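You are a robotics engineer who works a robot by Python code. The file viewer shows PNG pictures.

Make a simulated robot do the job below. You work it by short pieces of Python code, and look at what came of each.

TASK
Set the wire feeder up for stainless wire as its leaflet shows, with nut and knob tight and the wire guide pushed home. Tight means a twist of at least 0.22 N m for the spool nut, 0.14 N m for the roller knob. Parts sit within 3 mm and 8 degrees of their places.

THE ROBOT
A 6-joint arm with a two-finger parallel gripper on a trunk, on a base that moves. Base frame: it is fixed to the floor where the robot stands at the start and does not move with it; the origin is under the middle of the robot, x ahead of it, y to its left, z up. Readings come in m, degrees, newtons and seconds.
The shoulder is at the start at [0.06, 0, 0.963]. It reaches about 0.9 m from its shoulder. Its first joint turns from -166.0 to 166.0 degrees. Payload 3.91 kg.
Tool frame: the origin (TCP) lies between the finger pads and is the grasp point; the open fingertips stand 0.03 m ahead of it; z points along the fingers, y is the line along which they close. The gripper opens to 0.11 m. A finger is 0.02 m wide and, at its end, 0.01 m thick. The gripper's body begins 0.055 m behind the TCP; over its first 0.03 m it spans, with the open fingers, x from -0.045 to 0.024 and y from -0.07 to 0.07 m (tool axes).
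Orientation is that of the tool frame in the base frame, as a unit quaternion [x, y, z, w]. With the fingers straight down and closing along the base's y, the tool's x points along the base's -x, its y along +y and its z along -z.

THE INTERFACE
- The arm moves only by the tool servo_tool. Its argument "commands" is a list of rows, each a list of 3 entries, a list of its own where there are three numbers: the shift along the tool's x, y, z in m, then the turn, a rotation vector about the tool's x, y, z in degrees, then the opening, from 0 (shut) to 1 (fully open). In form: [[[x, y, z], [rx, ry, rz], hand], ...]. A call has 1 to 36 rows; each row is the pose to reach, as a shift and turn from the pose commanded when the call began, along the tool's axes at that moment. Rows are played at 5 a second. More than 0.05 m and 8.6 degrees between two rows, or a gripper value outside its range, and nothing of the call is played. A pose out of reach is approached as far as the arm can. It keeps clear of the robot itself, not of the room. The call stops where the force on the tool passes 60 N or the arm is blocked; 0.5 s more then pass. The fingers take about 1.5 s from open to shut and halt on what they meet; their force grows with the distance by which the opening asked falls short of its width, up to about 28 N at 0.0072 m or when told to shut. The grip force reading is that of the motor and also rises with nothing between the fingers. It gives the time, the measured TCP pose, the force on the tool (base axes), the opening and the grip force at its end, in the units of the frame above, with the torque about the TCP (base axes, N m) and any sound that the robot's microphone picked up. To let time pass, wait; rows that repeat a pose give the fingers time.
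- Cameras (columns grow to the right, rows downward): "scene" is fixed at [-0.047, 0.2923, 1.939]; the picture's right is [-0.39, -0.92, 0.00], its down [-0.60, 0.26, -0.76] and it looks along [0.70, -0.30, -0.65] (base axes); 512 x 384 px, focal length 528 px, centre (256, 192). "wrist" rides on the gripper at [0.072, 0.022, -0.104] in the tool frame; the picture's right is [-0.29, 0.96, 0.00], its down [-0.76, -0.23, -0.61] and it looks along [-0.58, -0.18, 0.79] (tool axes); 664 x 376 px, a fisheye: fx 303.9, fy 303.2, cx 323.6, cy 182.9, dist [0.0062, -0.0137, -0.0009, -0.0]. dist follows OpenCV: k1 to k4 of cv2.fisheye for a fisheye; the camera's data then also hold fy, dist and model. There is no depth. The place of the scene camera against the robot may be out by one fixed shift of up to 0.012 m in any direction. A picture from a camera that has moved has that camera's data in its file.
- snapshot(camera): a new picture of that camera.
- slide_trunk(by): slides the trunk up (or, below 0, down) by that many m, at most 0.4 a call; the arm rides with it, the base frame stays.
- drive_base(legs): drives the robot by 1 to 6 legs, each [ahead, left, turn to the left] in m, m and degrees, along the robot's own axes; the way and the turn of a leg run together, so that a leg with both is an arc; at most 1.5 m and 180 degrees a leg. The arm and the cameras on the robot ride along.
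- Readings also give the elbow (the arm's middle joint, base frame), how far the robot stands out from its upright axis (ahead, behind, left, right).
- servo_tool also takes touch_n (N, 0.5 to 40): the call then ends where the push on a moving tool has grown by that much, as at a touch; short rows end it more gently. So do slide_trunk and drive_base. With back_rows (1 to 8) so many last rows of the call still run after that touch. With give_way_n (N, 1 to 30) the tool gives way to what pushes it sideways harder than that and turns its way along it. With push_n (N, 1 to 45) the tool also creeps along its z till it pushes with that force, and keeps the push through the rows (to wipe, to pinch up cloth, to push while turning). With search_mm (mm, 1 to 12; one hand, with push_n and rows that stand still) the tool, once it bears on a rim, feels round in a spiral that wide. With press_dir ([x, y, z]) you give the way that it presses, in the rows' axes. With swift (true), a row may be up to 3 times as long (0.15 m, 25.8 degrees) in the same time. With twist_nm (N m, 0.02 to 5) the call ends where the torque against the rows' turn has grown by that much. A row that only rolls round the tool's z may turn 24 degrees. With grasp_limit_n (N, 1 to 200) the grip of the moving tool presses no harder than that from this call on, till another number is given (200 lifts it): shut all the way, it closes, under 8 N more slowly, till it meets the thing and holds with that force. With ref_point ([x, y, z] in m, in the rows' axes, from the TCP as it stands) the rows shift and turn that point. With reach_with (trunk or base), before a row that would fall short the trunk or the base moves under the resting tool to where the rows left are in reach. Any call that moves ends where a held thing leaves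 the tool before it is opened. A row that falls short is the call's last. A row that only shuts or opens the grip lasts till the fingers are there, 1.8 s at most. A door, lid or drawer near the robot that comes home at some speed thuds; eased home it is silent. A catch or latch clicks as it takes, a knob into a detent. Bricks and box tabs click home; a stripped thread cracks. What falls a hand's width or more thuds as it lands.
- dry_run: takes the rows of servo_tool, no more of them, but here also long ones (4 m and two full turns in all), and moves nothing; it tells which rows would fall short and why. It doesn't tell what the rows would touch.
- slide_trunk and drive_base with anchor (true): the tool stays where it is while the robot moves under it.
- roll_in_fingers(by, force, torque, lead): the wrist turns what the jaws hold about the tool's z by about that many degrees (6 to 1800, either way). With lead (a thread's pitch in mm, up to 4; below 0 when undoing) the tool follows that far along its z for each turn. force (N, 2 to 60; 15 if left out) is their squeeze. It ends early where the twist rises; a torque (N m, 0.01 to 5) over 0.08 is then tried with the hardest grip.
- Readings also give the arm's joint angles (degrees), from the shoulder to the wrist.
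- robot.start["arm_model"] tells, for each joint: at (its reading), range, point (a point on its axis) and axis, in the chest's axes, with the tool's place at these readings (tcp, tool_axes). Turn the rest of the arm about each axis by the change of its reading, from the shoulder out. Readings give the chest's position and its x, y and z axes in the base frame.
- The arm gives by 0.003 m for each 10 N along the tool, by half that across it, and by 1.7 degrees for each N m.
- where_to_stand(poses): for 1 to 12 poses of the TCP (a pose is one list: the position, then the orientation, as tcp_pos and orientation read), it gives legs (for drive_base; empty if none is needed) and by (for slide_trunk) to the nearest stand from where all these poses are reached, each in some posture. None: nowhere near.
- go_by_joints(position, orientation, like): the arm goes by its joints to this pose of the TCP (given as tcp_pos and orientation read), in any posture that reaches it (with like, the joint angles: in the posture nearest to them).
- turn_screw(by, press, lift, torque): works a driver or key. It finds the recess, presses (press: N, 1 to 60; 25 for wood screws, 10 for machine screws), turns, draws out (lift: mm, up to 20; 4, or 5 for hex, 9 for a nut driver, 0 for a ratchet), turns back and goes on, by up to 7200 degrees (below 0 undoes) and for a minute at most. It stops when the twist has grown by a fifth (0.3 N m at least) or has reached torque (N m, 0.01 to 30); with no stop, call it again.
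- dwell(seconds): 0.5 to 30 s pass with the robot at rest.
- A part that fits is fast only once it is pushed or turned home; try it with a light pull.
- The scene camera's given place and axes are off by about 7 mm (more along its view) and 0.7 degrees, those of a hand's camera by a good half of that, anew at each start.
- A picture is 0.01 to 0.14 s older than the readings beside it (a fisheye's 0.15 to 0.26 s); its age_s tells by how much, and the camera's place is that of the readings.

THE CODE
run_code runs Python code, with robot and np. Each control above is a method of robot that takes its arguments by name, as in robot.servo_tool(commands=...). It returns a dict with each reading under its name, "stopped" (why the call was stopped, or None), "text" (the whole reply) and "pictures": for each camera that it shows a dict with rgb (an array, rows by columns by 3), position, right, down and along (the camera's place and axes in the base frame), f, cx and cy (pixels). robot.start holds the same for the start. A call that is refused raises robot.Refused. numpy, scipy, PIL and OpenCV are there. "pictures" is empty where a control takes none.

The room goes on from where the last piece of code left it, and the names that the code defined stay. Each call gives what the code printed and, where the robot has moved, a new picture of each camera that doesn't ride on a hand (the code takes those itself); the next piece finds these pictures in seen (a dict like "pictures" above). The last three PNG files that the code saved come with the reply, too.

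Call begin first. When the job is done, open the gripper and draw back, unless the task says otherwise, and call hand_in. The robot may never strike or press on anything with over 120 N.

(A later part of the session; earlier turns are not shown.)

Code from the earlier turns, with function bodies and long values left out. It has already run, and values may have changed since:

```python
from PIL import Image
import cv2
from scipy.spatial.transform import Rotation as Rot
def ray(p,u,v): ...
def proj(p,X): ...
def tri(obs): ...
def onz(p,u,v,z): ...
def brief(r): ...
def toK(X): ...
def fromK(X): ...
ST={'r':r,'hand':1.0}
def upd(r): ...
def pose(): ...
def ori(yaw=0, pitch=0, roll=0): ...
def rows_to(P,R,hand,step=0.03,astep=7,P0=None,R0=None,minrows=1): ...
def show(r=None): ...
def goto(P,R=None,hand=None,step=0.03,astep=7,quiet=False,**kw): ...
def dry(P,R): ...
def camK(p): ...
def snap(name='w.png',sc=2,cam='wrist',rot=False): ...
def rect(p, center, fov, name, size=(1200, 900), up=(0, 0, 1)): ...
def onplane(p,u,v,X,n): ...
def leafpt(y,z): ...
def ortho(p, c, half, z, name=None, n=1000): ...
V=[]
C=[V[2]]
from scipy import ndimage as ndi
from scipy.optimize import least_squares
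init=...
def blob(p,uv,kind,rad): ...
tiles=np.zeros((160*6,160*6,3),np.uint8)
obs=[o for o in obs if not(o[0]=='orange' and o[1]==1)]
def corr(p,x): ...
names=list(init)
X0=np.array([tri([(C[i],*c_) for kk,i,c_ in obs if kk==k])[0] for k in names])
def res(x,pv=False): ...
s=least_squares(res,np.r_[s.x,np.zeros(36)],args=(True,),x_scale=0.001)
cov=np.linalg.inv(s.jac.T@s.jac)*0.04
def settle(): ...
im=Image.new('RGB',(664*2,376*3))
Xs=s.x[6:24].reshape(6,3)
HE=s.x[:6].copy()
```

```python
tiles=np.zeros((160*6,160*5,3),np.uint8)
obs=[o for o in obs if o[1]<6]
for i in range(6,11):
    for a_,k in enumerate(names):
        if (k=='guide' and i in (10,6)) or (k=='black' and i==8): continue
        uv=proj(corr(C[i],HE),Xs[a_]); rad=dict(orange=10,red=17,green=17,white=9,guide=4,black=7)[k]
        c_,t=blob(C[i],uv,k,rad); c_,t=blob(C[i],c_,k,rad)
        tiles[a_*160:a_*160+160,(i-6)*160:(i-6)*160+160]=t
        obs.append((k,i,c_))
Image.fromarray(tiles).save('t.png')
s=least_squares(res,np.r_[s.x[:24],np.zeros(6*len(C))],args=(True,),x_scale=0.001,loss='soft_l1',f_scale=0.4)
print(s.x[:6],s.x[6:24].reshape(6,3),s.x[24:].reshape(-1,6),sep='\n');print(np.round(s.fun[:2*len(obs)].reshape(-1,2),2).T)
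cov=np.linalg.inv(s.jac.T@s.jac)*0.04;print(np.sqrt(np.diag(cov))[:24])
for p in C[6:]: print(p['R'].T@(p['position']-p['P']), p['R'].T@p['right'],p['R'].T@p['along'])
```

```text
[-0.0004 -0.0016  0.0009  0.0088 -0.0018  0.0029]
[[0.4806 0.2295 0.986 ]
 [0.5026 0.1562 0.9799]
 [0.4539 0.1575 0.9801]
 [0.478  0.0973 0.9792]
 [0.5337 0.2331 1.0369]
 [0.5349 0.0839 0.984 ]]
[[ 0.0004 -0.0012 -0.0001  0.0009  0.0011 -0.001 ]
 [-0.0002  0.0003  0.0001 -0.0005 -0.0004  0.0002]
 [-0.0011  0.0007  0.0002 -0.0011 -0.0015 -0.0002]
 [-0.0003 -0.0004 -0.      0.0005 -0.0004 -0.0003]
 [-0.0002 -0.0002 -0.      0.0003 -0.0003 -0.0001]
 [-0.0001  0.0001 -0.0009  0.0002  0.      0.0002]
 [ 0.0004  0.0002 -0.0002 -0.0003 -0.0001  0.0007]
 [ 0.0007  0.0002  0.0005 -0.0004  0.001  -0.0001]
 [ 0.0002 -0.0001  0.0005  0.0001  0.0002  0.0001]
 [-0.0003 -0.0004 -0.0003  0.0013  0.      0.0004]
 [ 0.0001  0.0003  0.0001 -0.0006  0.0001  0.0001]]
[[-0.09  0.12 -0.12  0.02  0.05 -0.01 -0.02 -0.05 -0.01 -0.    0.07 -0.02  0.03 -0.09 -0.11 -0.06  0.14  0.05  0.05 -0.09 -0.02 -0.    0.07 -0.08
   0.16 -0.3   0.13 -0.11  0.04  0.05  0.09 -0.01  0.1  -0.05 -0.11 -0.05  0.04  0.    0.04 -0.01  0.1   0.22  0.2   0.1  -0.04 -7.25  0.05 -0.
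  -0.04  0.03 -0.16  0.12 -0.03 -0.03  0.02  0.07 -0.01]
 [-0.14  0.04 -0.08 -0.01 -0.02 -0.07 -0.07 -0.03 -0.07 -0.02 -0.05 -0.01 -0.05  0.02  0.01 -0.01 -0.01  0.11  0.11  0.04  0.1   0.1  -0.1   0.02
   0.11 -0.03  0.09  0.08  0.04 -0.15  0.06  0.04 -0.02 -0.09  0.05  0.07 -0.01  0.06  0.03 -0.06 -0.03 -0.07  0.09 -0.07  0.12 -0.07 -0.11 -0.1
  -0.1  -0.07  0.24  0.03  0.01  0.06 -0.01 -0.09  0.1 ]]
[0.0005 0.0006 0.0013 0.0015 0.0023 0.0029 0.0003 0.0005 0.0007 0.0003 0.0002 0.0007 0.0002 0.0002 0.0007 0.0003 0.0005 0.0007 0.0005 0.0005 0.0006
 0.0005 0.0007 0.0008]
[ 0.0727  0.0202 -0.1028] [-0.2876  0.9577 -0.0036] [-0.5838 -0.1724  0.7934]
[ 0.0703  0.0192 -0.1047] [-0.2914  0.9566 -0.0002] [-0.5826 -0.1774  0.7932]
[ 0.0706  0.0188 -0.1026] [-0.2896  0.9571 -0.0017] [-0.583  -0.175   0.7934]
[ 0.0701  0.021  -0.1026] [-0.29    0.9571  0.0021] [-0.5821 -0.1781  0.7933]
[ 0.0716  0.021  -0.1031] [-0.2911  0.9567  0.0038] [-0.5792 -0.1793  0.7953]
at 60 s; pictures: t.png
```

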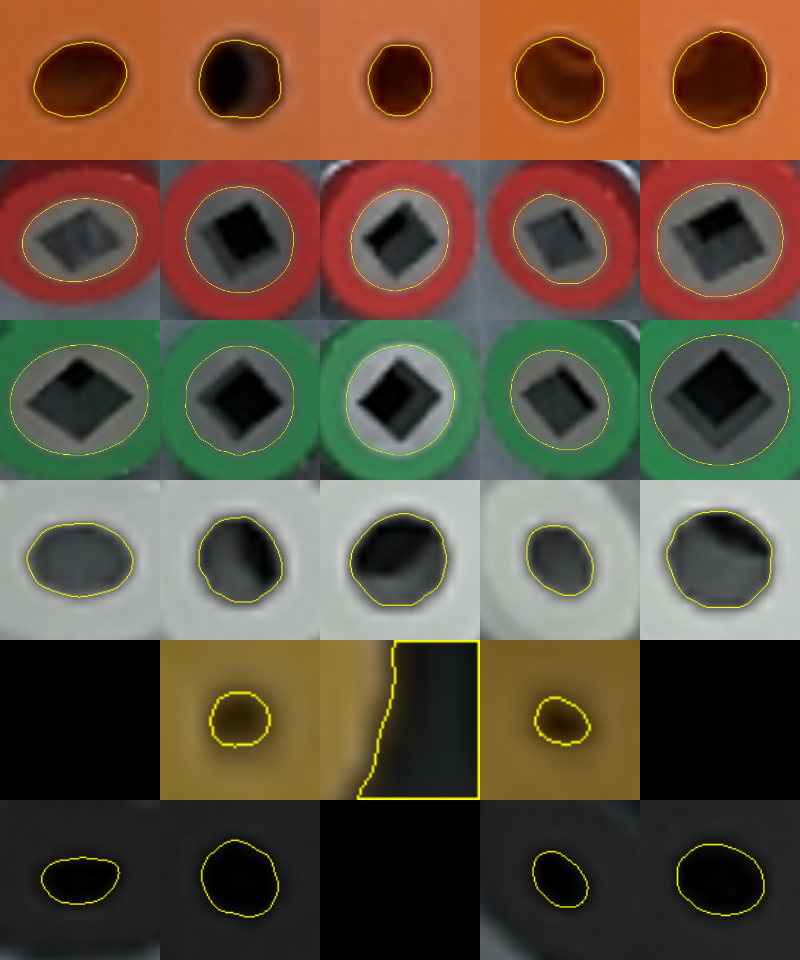

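```python
HE=s.x[:6].copy(); PT={k:s.x[6+3*i:9+3*i].copy() for i,k in enumerate(names)}
Cc=[corr(corr(p,HE),d) for p,d in zip(C,s.x[24:].reshape(-1,6))]
Bt=np.mean([p['R'].T@np.stack([p['right'],p['down'],p['along']],1) for p in C],0);U_,_,Vt=np.linalg.svd(Bt);Bt=U_@Vt
Tt=np.array([0.0717,0.0217,-0.1036])
_snap=snap
def snap(name='w.png',sc=2,rot=True):
    p=_snap(name,sc,rot=rot)
    B=np.stack([p['right'],p['down'],p['along']],1);U_,_,Vt=np.linalg.svd(B);B=U_@Vt
    p['Rc']=B@Bt.T; p['Pc']=p['position']-p['Rc']@Tt
    return corr(p,HE)
Vc=[corr(p,HE) for p in V]
goto([0.485,0.15,1.12],ori(0,0),quiet=True)
goto([0.655,0.175,1.09],ori(0,0));settle();SP=[snap('a.png')]
goto([0.655,0.175,1.12],ori(-60,0));settle();SP.append(snap('b.png'))
```

```text
P [0.6548 0.1742 1.0908] ypr [ 0.3 -0.   0. ] F [ 0.8  0.  -0.7] T [-0.01 -0.05  0.  ] w 0.1099 g 0.1 q [-16.2, 55.4, 0.0, 32.5, 0.1, 92.1, 15.9] stop None t 62.7
   >> joints allow a turn about the tool's z of: [150.0, -180.0]
P [0.6563 0.1737 1.1199] ypr [-60.1  -0.4  -0.1] F [-1.2  0.2 -0.4] T [-0.   -0.02  0.  ] w 0.1099 g 0.0 q [-16.1, 55.7, 0.0, 26.9, 0.5, 97.5, 76.2] stop None t 65.6
   >> joints allow a turn about the tool's z of: [90.0, -240.0]
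at 66 s; pictures: scene, a.png, b.png
```

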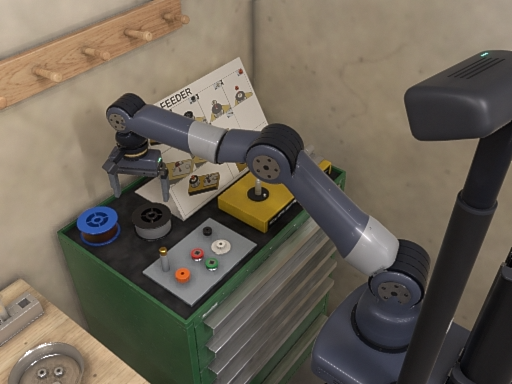

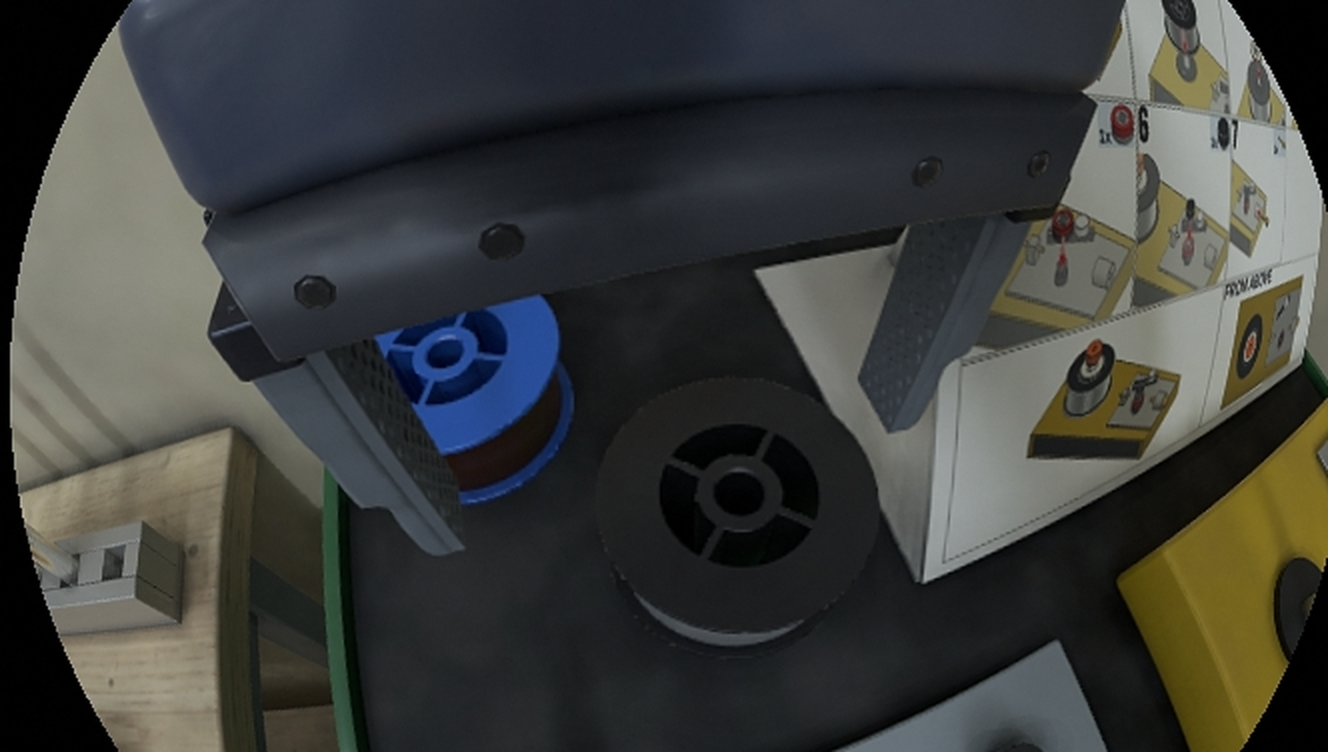

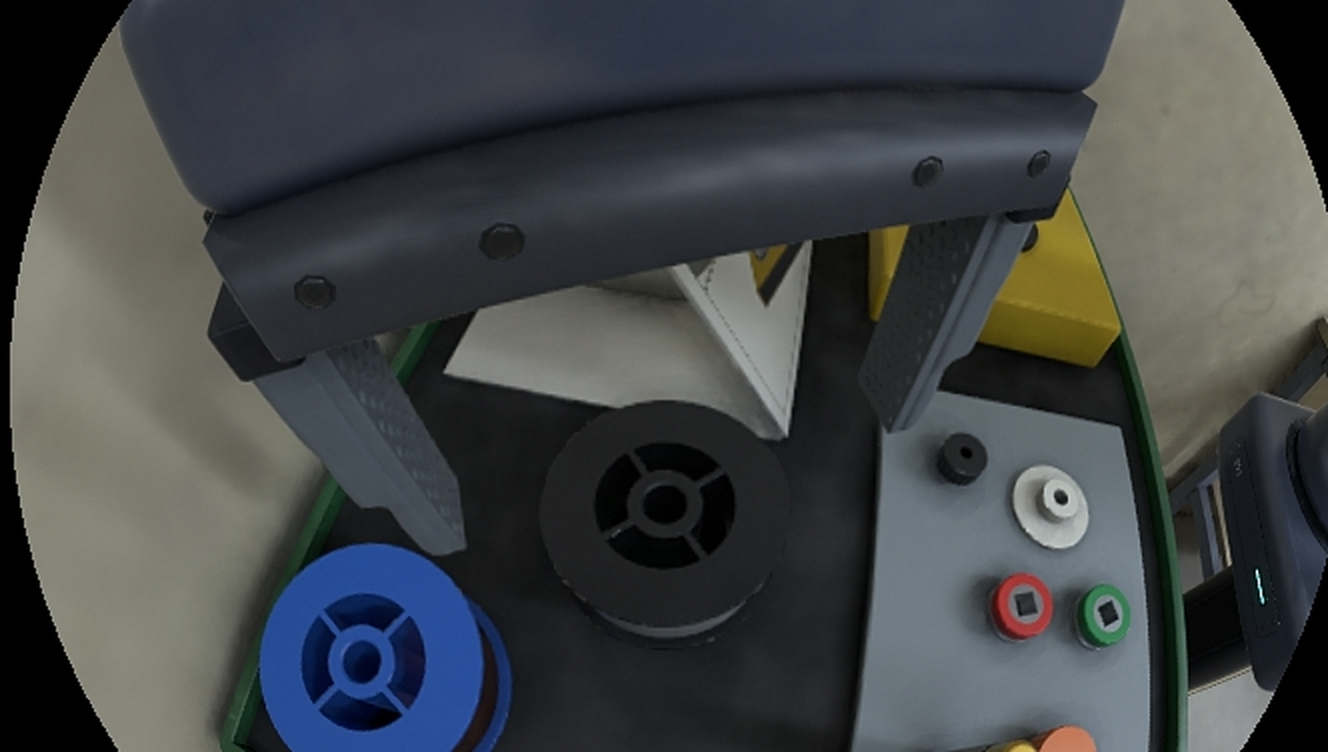

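```python
def R2(u,v): return ((1328-u)/2-.5,(752-v)/2-.5)   # pixel in the doubled, rotated picture -> raw
X,e=tri([(SP[0],*R2(738,491)),(SP[1],*R2(665,503))]);print(X,e)
PT['spool']=X
def grid(im,c,half,step=0.01,gamma=0.6,circles=()):
    n=im.shape[0];s_=2*half/n
    im=(255*(im/255.)**gamma).astype(np.uint8).copy()
    for k in range(-20,21):
        q=int(round(n/2+k*step/s_))
        if 0<=q<n:
            cv2.line(im,(q,n//2-4),(q,n//2+4),(255,255,0),1);cv2.line(im,(n//2-4,q),(n//2+4,q),(255,255,0),1)
    for r_ in circles:
        for t in np.arange(0,360,6): 
            cv2.circle(im,(int(round(n/2+r_/s_*np.cos(np.radians(t)))),int(round(n/2+r_/s_*np.sin(np.radians(t))))),1,(0,255,255),-1)
    return im
def multi(ps,c,half,z=None,name='m.png',n=650,cols=2,**kw):
    z=c[2] if z is None else z
    ims=[grid(ortho(p,c,half,z,None,n),c,half,**kw) for p in ps]
    while len(ims)%cols: ims.append(np.zeros_like(ims[0]))
    Image.fromarray(np.vstack([np.hstack(ims[i:i+cols]) for i in range(0,len(ims),cols)])).save(name)
multi(SP,X,0.065,circles=(0.045,0.008))
print(tri([(SP[0],*R2(921,582)),(SP[1],*R2(787,438))]),tri([(SP[0],*R2(755,269)),(SP[1],*R2(444,372))]))
print('blue',tri([(SP[0],*R2(444,352)),(SP[1],*R2(362,661))]))
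print('tray br',tri([(SP[0],*R2(1060,642)),(Vc[1],*R2(385,595))]))
```

```text
[0.6665 0.1504 1.0094] [array([ 1. , -1.4]), array([0.5, 1.4])]
(array([0.6221, 0.0871, 0.9732]), [array([ 1.2, -1.6]), array([0.4, 1.5])]) (array([0.8103, 0.0843, 0.9668]), [array([ 0.5, -0.7]), array([0.1, 0.9])])
blue (array([0.7606, 0.2446, 1.0079]), [array([ 0.9, -1.1]), array([0.5, 1.5])])
tray br (array([0.5735, 0.0343, 0.9662]), [array([ 0. , -0.6]), array([-0.1,  0.5])])
at 66 s; pictures: m.png
```

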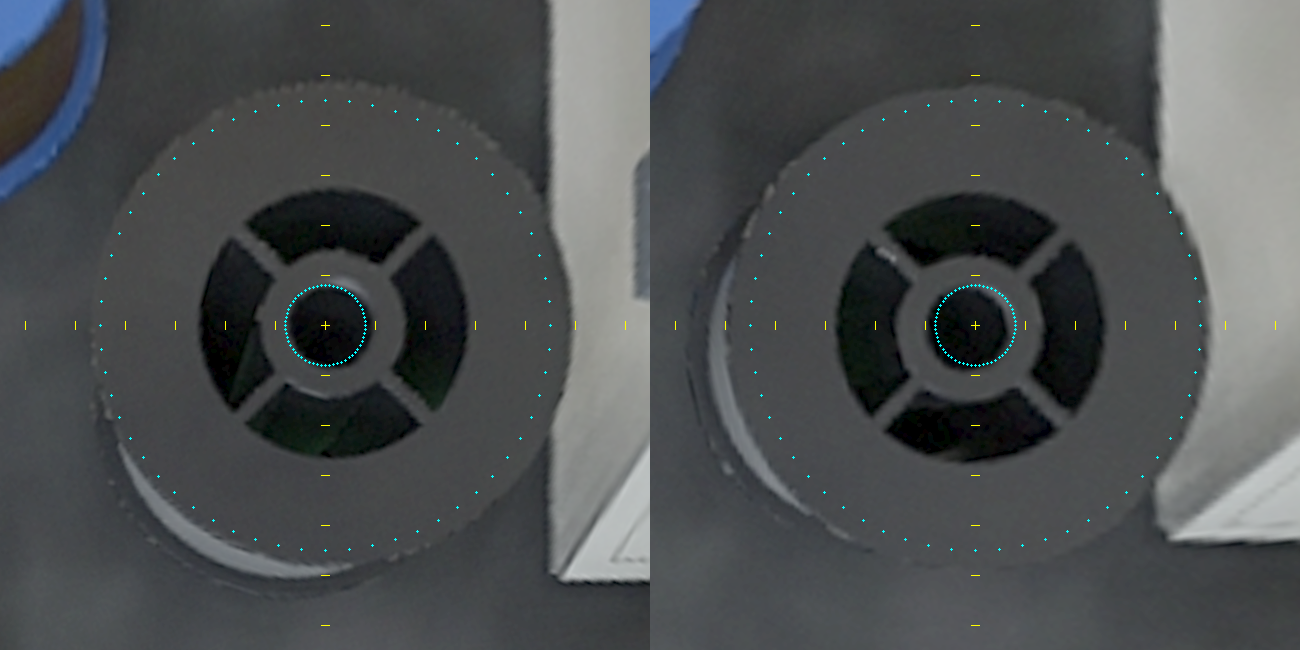

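```python
goto([0.56,0.17,1.15],ori(0,0),quiet=True)
F=[]
for P,o in [([0.53,-0.10,1.15],ori(0,0)),([0.53,-0.10,1.14],ori(80,0)),([0.53,-0.10,1.14],ori(-80,0)),([0.50,-0.10,1.13],ori(0,30))]:
    goto(P,o,quiet=True);settle();F.append(snap(None))
for P,o in [([0.51,-0.27,1.12],ori(0,25)),([0.52,-0.27,1.10],ori(0,0)),([0.52,-0.27,1.10],ori(-80,0)),([0.52,-0.29,1.11],ori(80,0))]:
    goto(P,o,quiet=True);settle();F.append(snap(None))
def mont(ps,name,rot=True):
    im=Image.new('RGB',(664*2,376*((len(ps)+1)//2)))
    for i,p in enumerate(ps): im.paste(Image.fromarray(p['rgb']),((i%2)*664,(i//2)*376))
    im.save(name)
mont(F[:4],'a.png');mont(F[4:],'b.png');show()
```

```text
P [ 0.5212 -0.2898  1.1105] ypr [79.9 -0.   0. ] F [-0.3  0.1  0. ] T [0.   0.02 0.01] w 0.1099 g 0.0 q [32.3, 40.6, 0.0, 54.9, 0.1, 84.4, -112.2] stop None t 97.9
   >> mean force: [0.41, 0.01, -0.19]
at 98 s; pictures: scene, a.png, b.png
```

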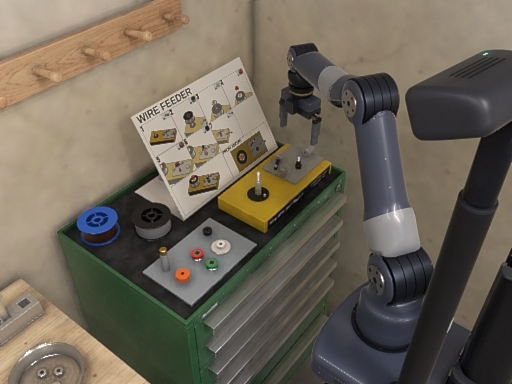

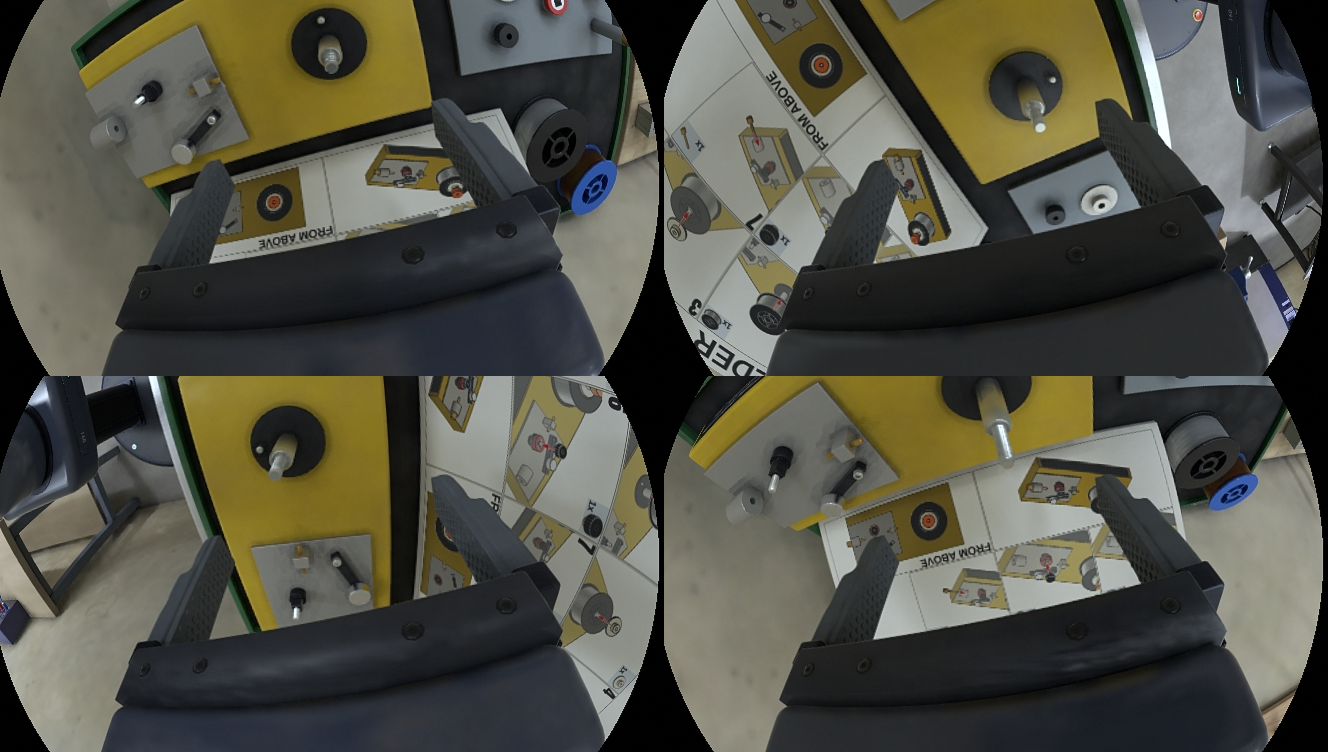

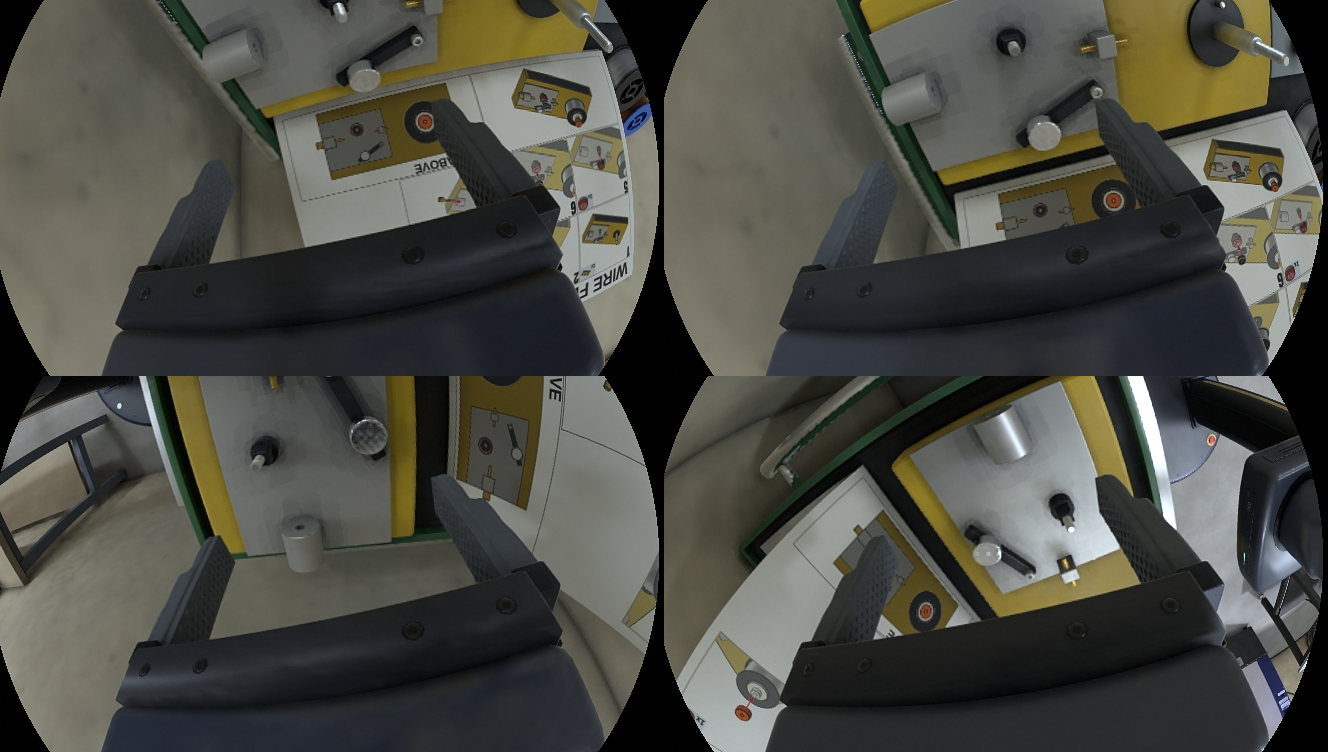

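```python
tip=tri([(F[0],332,68),(F[1],1039-664,127),(F[2],275,473-376),(F[3],1007-664,463-376),(F[5],1285-664,62)]);print('tip',tip)
pin=tri([(F[0],320,20),(F[1],1052-664,80),(F[2],261,450-376),(F[5],1221-664,4)]);print('pin',pin)
sh=tri([(F[0],138,102),(F[3],772-664,490-376),(F[4],342,18),(F[5],1014-664,49),(F[6],255,465-376),(F[7],1071-664,528-376)]);print('shaft',sh)
print('plate corners',tri([(F[0],197,25),(F[3],820-664,382-376),(F[2],251,546-376)]),tri([(F[0],249,138),(F[3],899-664,483-376),(F[2],371,534-376)]))
def side(p,c,half,name=None,n=500,hz=None):
    # vertical plane through c facing the camera; up=z
    a=c-p['position'];a[2]=0;a/=np.linalg.norm(a);rt=np.cross(a,[0,0,1])
    s_=2*half/n
    jj,ii=np.meshgrid(np.arange(n)-n/2,np.arange(n)-n/2)
    X=c+jj[...,None]*s_*rt-ii[...,None]*s_*np.array([0,0,1])
    m=proj(p,X).astype(np.float32)
    return cv2.remap(p['rgb'],m[...,0],m[...,1],cv2.INTER_CUBIC)
multi([F[0],F[1],F[2],F[3],F[5],Vc[1]],tip[0],0.012,name='a.png',n=400,cols=3,circles=(0.004,),step=0.002,gamma=1)
multi([F[0],F[1],F[2],Vc[1]],tip[0],0.04,z=1.008,name='b.png',n=500,cols=2,circles=(0.008,0.03,))
```

```text
tip (array([ 0.5055, -0.0859,  1.0781]), [array([0.9, 0. ]), array([-0.9,  1.2]), array([0.9, 2.4]), array([ 0.6, -1.2]), array([-0.2, -1.7])])
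pin (array([ 0.4831, -0.0866,  1.013 ]), [array([0.8, 0. ]), array([-1.1, -0.2]), array([-1.3,  0.4]), array([-0.1,  0.1])])
shaft (array([ 0.4856, -0.2457,  1.043 ]), [array([-1.9,  2.2]), array([ 0.1, -2.2]), array([-1. , -1.4]), array([3. , 0.2]), array([-0.7,  0. ]), array([-0.9,  0.3])])
plate corners (array([ 0.4513, -0.1801,  1.0072]), [array([ 1.4, -0.2]), array([-0.2, -0.8]), array([0.3, 1.3])]) (array([ 0.5642, -0.1796,  1.0112]), [array([0.8, 1.9]), array([ 1.1, -2.4]), array([-0.9,  2.1])])
at 98 s; pictures: a.png, b.png
```

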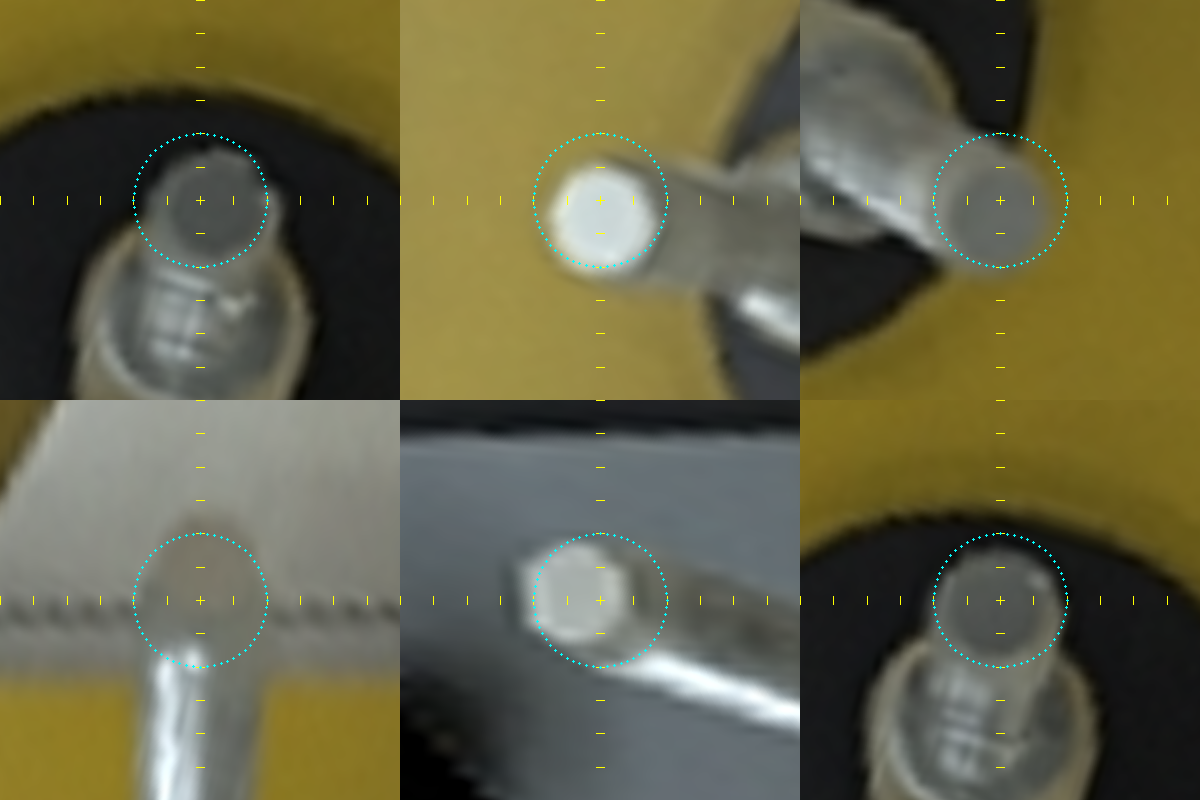

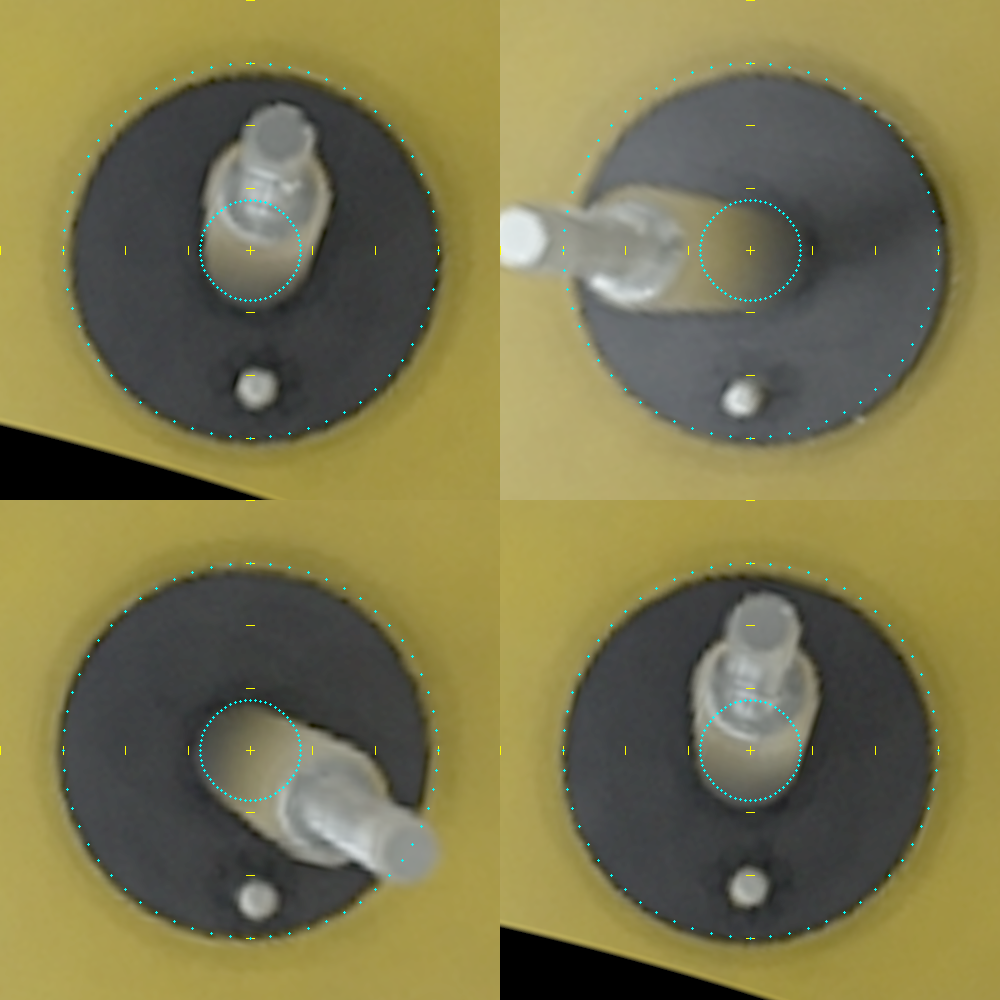

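```python
SPIN=np.array([0.5048,-0.0861,1.079])
CM={}
def blendR(R1,R2_,w): return R1@Rot.from_rotvec(w*Rot.from_matrix(R1.T@R2_).as_rotvec()).as_matrix()
def sync(w=1.0,p=None):
    P,R=pose()
    if p is not None: P=0.3*P+0.7*p['Pc']; R=blendR(R,p['Rc'],0.6)
    if w>=1 or not CM: CM['P'],CM['R']=P,R
    else: CM['P']=CM['P']*(1-w)+w*P; CM['R']=blendR(CM['R'],R,w)
def look(name=None,w=0.5,**kw):
    settle(); p=snap(name,**kw)
    if w>0: sync(w,p)
    return p
def mv(P=None,R=None,hand=None,step=0.03,astep=7,quiet=False,d=None,**kw):
    if hand is None: hand=ST['hand']
    ST['hand']=hand
    if R is None: R=CM['R']
    if P is None: P=CM['P']+(0 if d is None else np.array(d,float))
    P=np.array(P,float)
    while True:
        rows=rows_to(P,R,hand,step,astep,CM['P'],CM['R'])
        more=len(rows)>36; rows=rows[:36]
        r=upd(robot.servo_tool(commands=rows,**kw))
        if r['stopped'] or 'push_n' in kw or 'give_way_n' in kw or 'short' in r['text']:
            sync(); break
        CM['P']=CM['P']+CM['R']@np.array(rows[-1][0]); CM['R']=CM['R']@Rot.from_rotvec(rows[-1][1],degrees=True).as_matrix()
        if not more: break
    if not quiet or r['stopped']: show()
    return r
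def grip(h,n=1,**kw):
    ST['hand']=h
    r=upd(robot.servo_tool(commands=[[[0,0,0],[0,0,0],float(h)]]*n,**kw));show();return r
p=look(w=1)
mv([0.52,-0.25,1.16],ori(40,0),quiet=True)
mv([0.56,0.155,1.16],ori(-90,0),quiet=True)
mv([0.6665,0.152,1.13],ori(-90,0),quiet=True);p1=look()
mv([0.6665,0.151,1.06],ori(-90,0));p2=look('a.png')
print(CM['P'],p2['Pc'],p2['P'])
SP+=[p1,p2]
multi(SP,PT['spool'],0.065,circles=(0.048,0.027),n=550)
```

```text
P [0.6658 0.153  1.0605] ypr [-90.2  -0.    0.3] F [-0.3 -0.1 -0.2] T [-0.02 -0.01  0.  ] w 0.1099 g 0.1 q [-14.0, 56.9, 0.0, 34.9, -0.1, 88.0, 104.0] stop None t 107.6
   >> joints allow a turn about the tool's z of: [60.0, -270.0]
[0.667  0.1512 1.0599] [0.668  0.1507 1.0595] [0.6662 0.1531 1.0608]
at 108 s; pictures: scene, a.png, m.png
```

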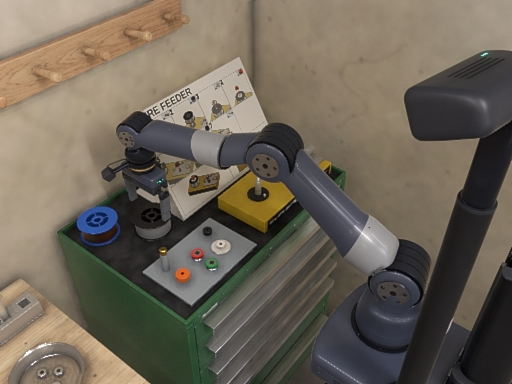

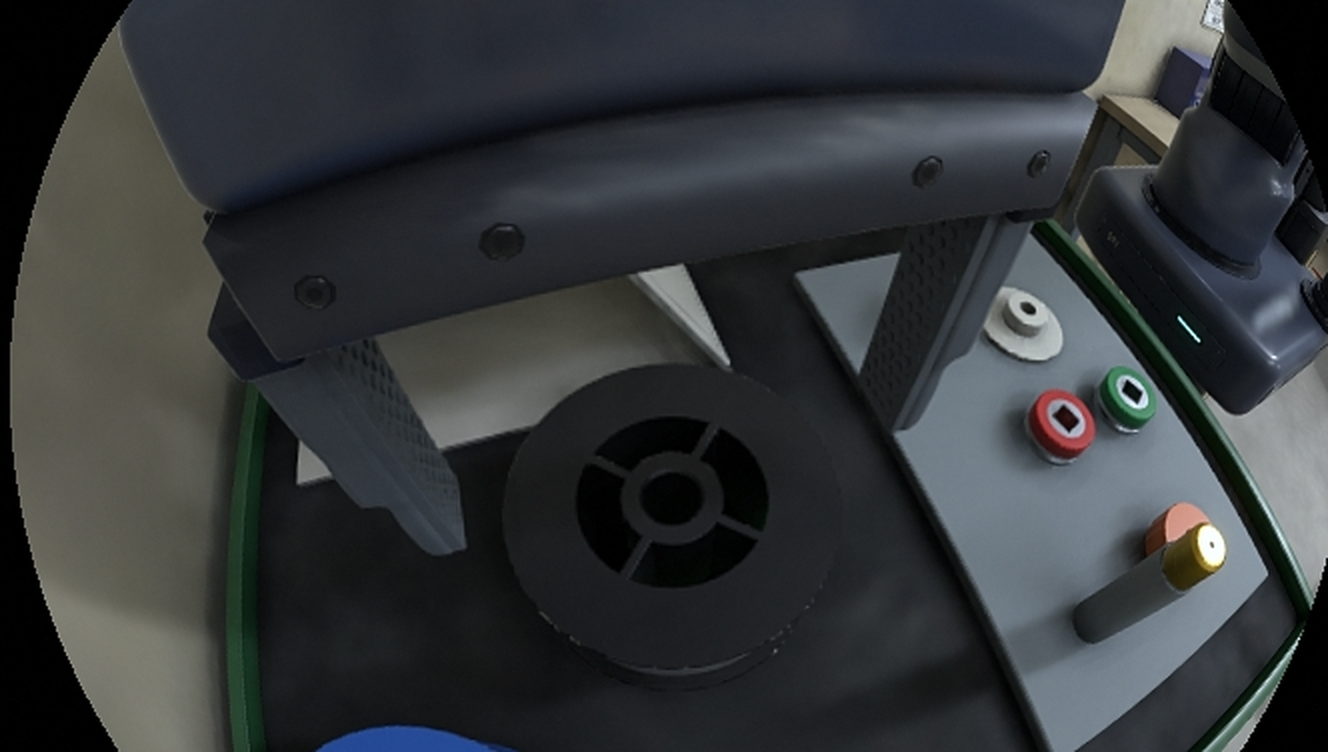

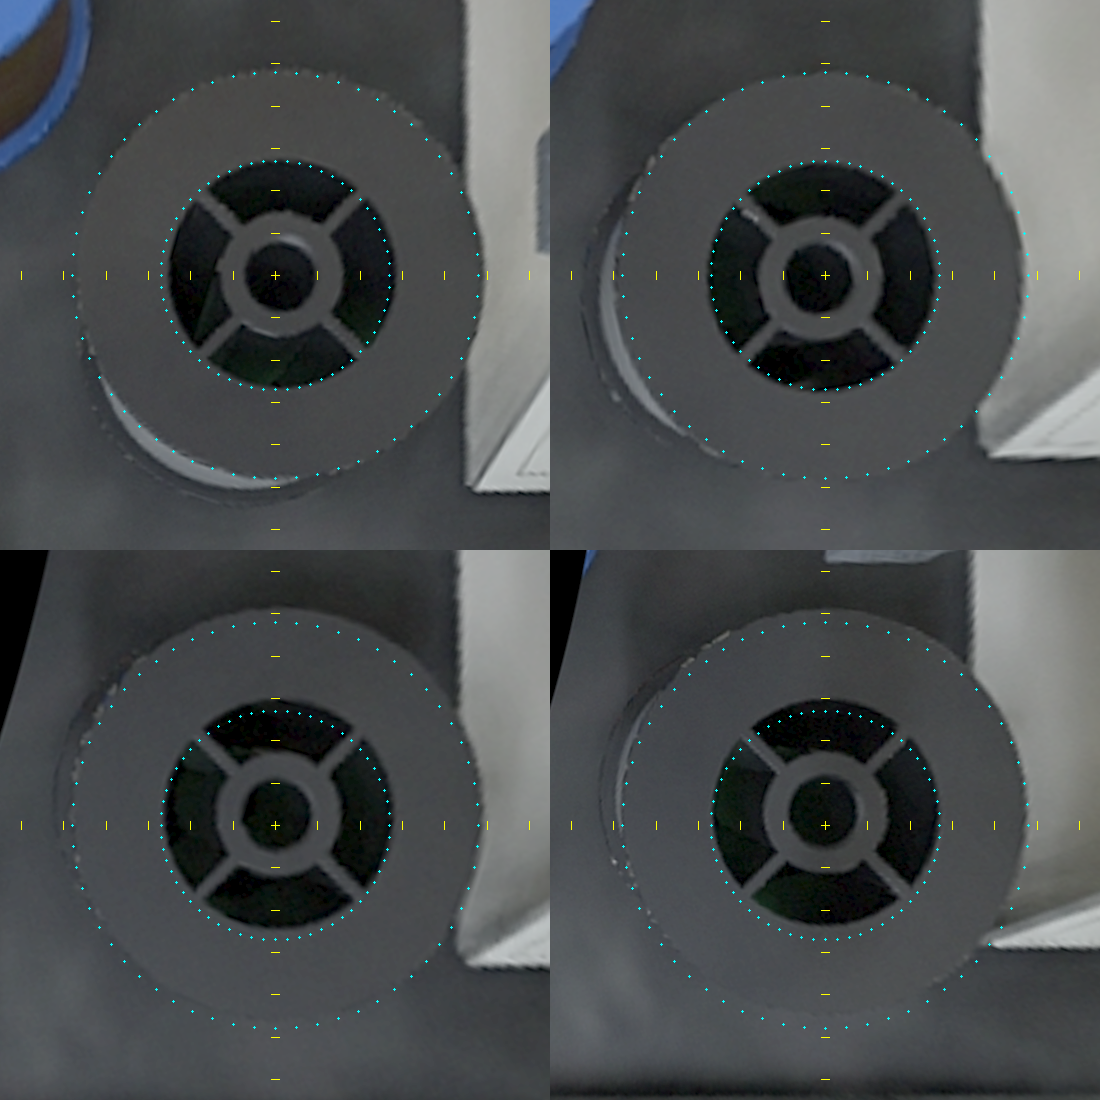

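```python
def toolcam(p):
    q=dict(p);q['position']=p['Rc'].T@(p['position']-p['Pc'])
    for k in('right','down','along'): q[k]=p['Rc'].T@p[k]
    return q
TC=toolcam(p2);print(TC['position'])
def overlay(p,pts,name,sc=3,box=None,gamma=0.7):
    a=cv2.resize((255*(p['rgb']/255.)**gamma).astype(np.uint8),None,fx=sc,fy=sc,interpolation=cv2.INTER_CUBIC)
    for X in pts:
        uv=(proj(p,X)+0.5)*sc-0.5; cv2.circle(a,tuple(np.round(uv).astype(int)),1,(255,255,0),-1)
    if box: a=a[box[1]*sc:box[3]*sc,box[0]*sc:box[2]*sc]
    if name: Image.fromarray(a).save(name)
    return a
q=toolcam(p1)
pts=[[x,y,z] for x in(-0.01,0.01) for y in(-0.055,0.055) for z in np.arange(-0.05,0.031,0.005)]+[[x,y,0.03] for x in np.arange(-0.01,0.011,0.004) for y in(-0.055,0.055)]
q=toolcam(F[4])
_=overlay(q,pts,'a.png',sc=4,box=(130,80,530,290))
```

```text
[ 0.0725  0.0215 -0.102 ]
at 108 s; pictures: a.png
```

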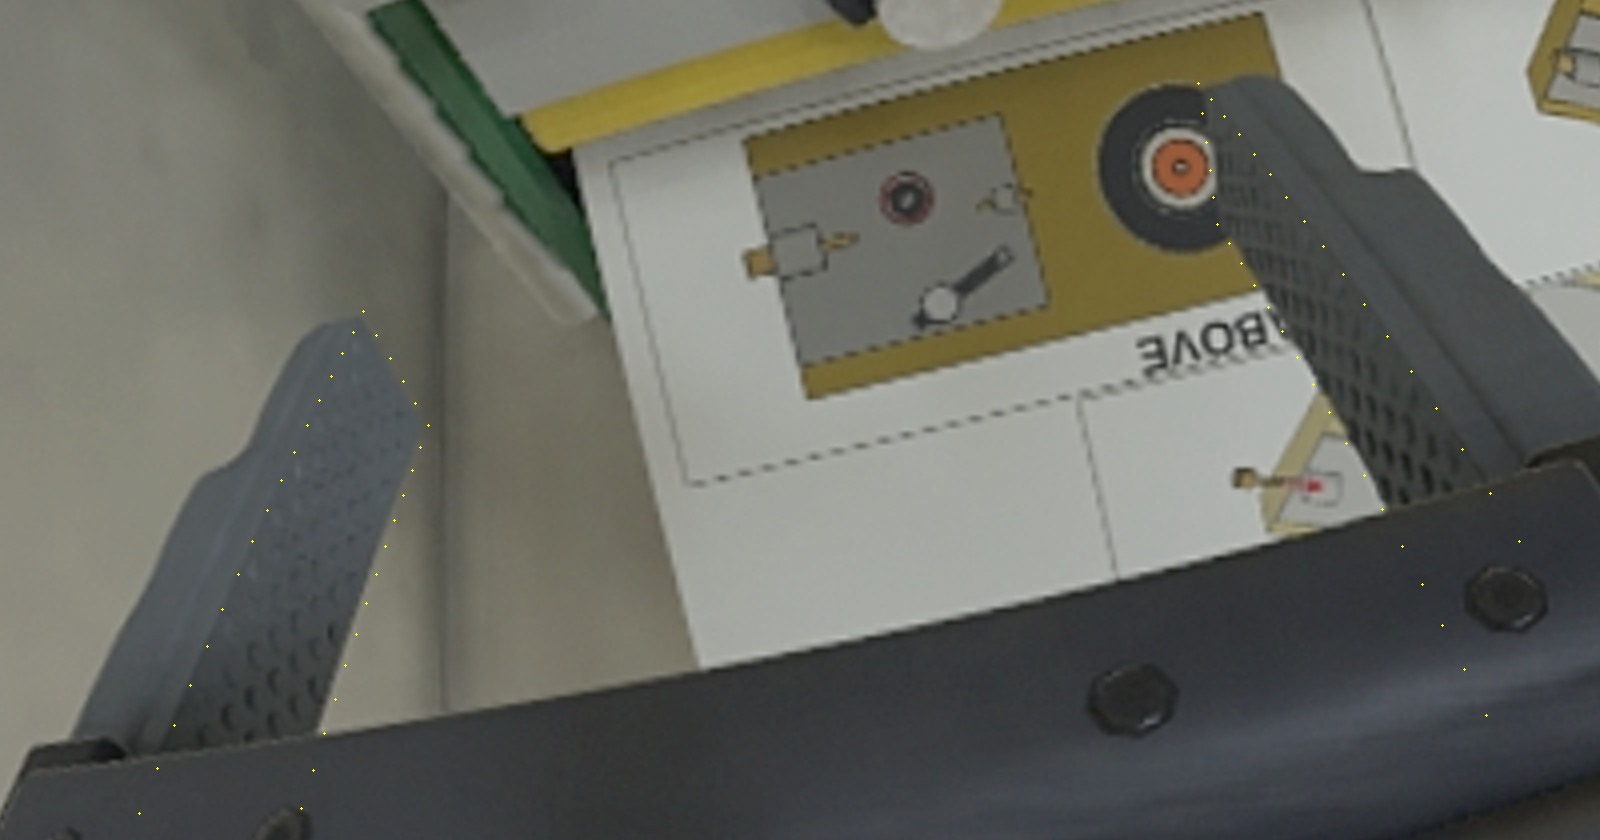

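```python
mv(d=[0.0015,-0.0006,0],R=ori(-90,0),quiet=True)
mv(d=[0,0,-0.05],step=0.01,touch_n=4)
if not ST['r']['stopped']:
    mv(d=[0,0,-0.025],step=0.002,touch_n=3)
p=look('a.png',w=0);show();print(p['Pc'])
```

```text
P [0.6687 0.1525 1.0092] ypr [-90.2  -0.    0.3] F [-0.4 -0.7 -1. ] T [-0.    0.04 -0.03] w 0.1099 g 0.1 q [-13.9, 59.1, 0.0, 39.4, -0.1, 81.3, 103.9] stop None t 111.1
   >> joints allow a turn about the tool's z of: [60.0, -270.0]
P [0.6682 0.1506 0.9912] ypr [-90.2  -0.    0.3] F [ 0.2 -0.1  0.9] T [-0.01 -0.    0.01] w 0.1099 g 0.1 q [-13.9, 60.2, 0.0, 40.7, -0.1, 78.9, 103.9] stop stopped in row 13: the force on the tool changed by as much as was asked; the commanded pose now lies on the row's line, as far along as the tool got t 114.2
   >> joints allow a turn about the tool's z of: [60.0, -270.0] | stopped in row 13: the force on the tool changed by as much as was asked; the commanded pose now lies on the row's line, as far along as the tool got
P [0.6681 0.1507 0.9912] ypr [-90.    0.1   0.2] F [-0.5  0.1  0.4] T [0.01 0.   0.04] w 0.1099 g 0.1 q [-13.9, 60.1, 0.0, 40.8, -0.1, 78.9, 103.9] stop None t 114.7
   >> mean force: [-0.21, -0.04, 0.43]
[0.6693 0.1502 0.9898]
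at 115 s; pictures: scene, a.png
```

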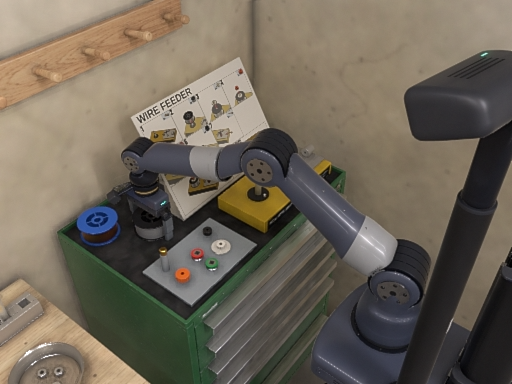

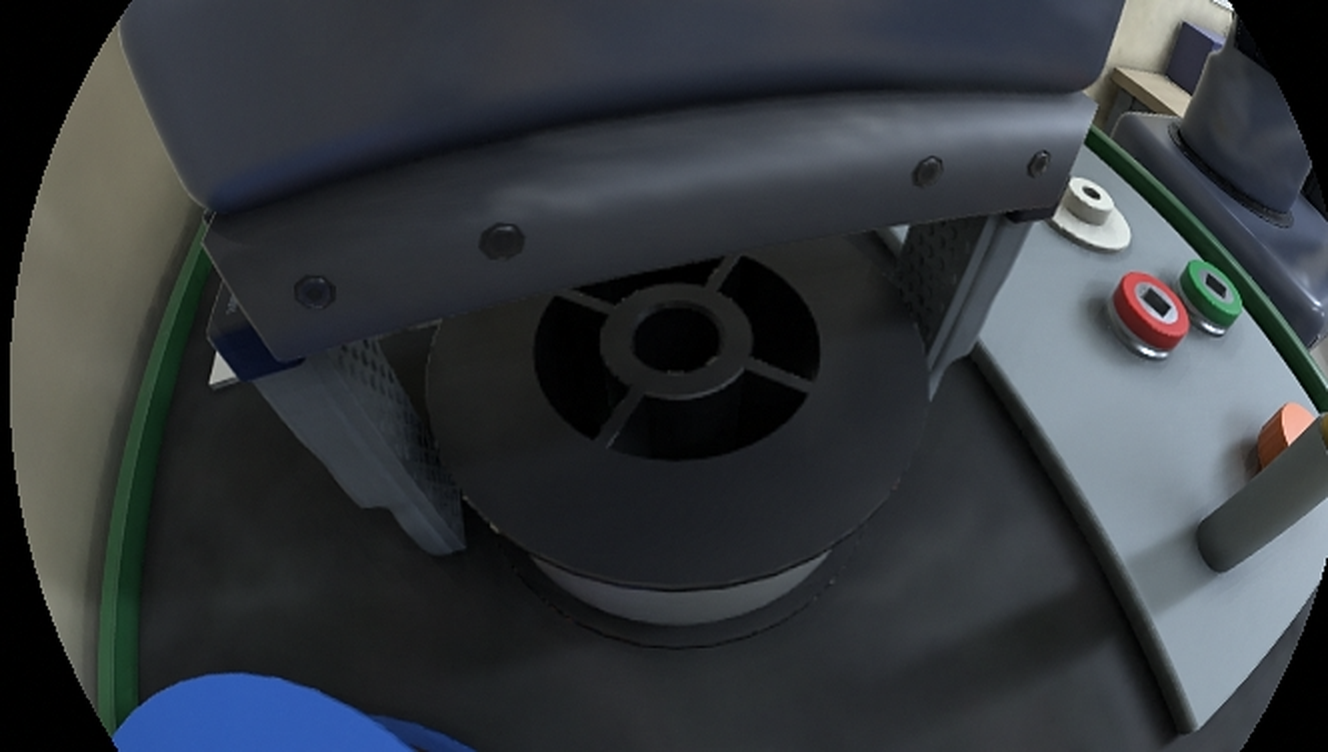

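```python
mv(d=[0,0,0.0008],quiet=True)
grip(0.9);grip(0.0)
pg=look(None,w=0)
mv(d=[0,0,0.02],step=0.005);p=look('a.png',w=0);show()
q=toolcam(p);qg=toolcam(pg)
def multiT(ps,c,half,name='m.png',n=650,cols=2,**kw):
    # tool-frame flat view at tool z=c[2]; up=+x tool, left=+y tool
    multi([toolcam(p) for p in ps],np.array(c),half,name=name,n=n,cols=cols,**kw)
multiT([pg,p],[0,0,-0.017],0.06,circles=(0.0475,0.027,0.0085))
```

```text
P [0.6677 0.1503 0.9919] ypr [-90.2   0.2  -0. ] F [-1.9 -0.6  0.9] T [0.02 0.01 0.  ] w 0.1003 g 3.0 q [-13.9, 60.1, 0.0, 40.6, -0.1, 79.2, 103.9] stop None t 115.5
   >> mean force: [-0.22, -0.65, 0.57] | joints allow a turn about the tool's z of: [60.0, -270.0]
P [0.6682 0.1505 0.9919] ypr [-90.2   0.3  -0.1] F [0.1 0.  3.2] T [-0.33  0.28 -0.05] w 0.1002 g 27.4 q [-13.9, 60.2, 0.0, 40.4, -0.1, 79.4, 103.9] stop None t 116.1
   >> mean force: [-0.74, -1.14, 1.24] | joints allow a turn about the tool's z of: [60.0, -270.0]
P [0.6677 0.1521 1.0095] ypr [-90.1   0.1  -0.2] F [ 0.6  0.6 -9.3] T [0.01 0.02 0.  ] w 0.1002 g 28.0 q [-14.0, 59.3, 0.0, 38.8, -0.1, 82.0, 104.0] stop None t 117.8
   >> joints allow a turn about the tool's z of: [60.0, -270.0]
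P [0.6676 0.1522 1.0095] ypr [-89.9   0.2  -0.1] F [ 0.5  0.4 -9. ] T [ 0.02 -0.    0.  ] w 0.1002 g 27.5 q [-14.0, 59.3, 0.0, 38.9, -0.1, 81.9, 103.9] stop None t 118.3
   >> mean force: [-0.28, 0.21, -9.96]
at 118 s; pictures: scene, a.png, m.png
```

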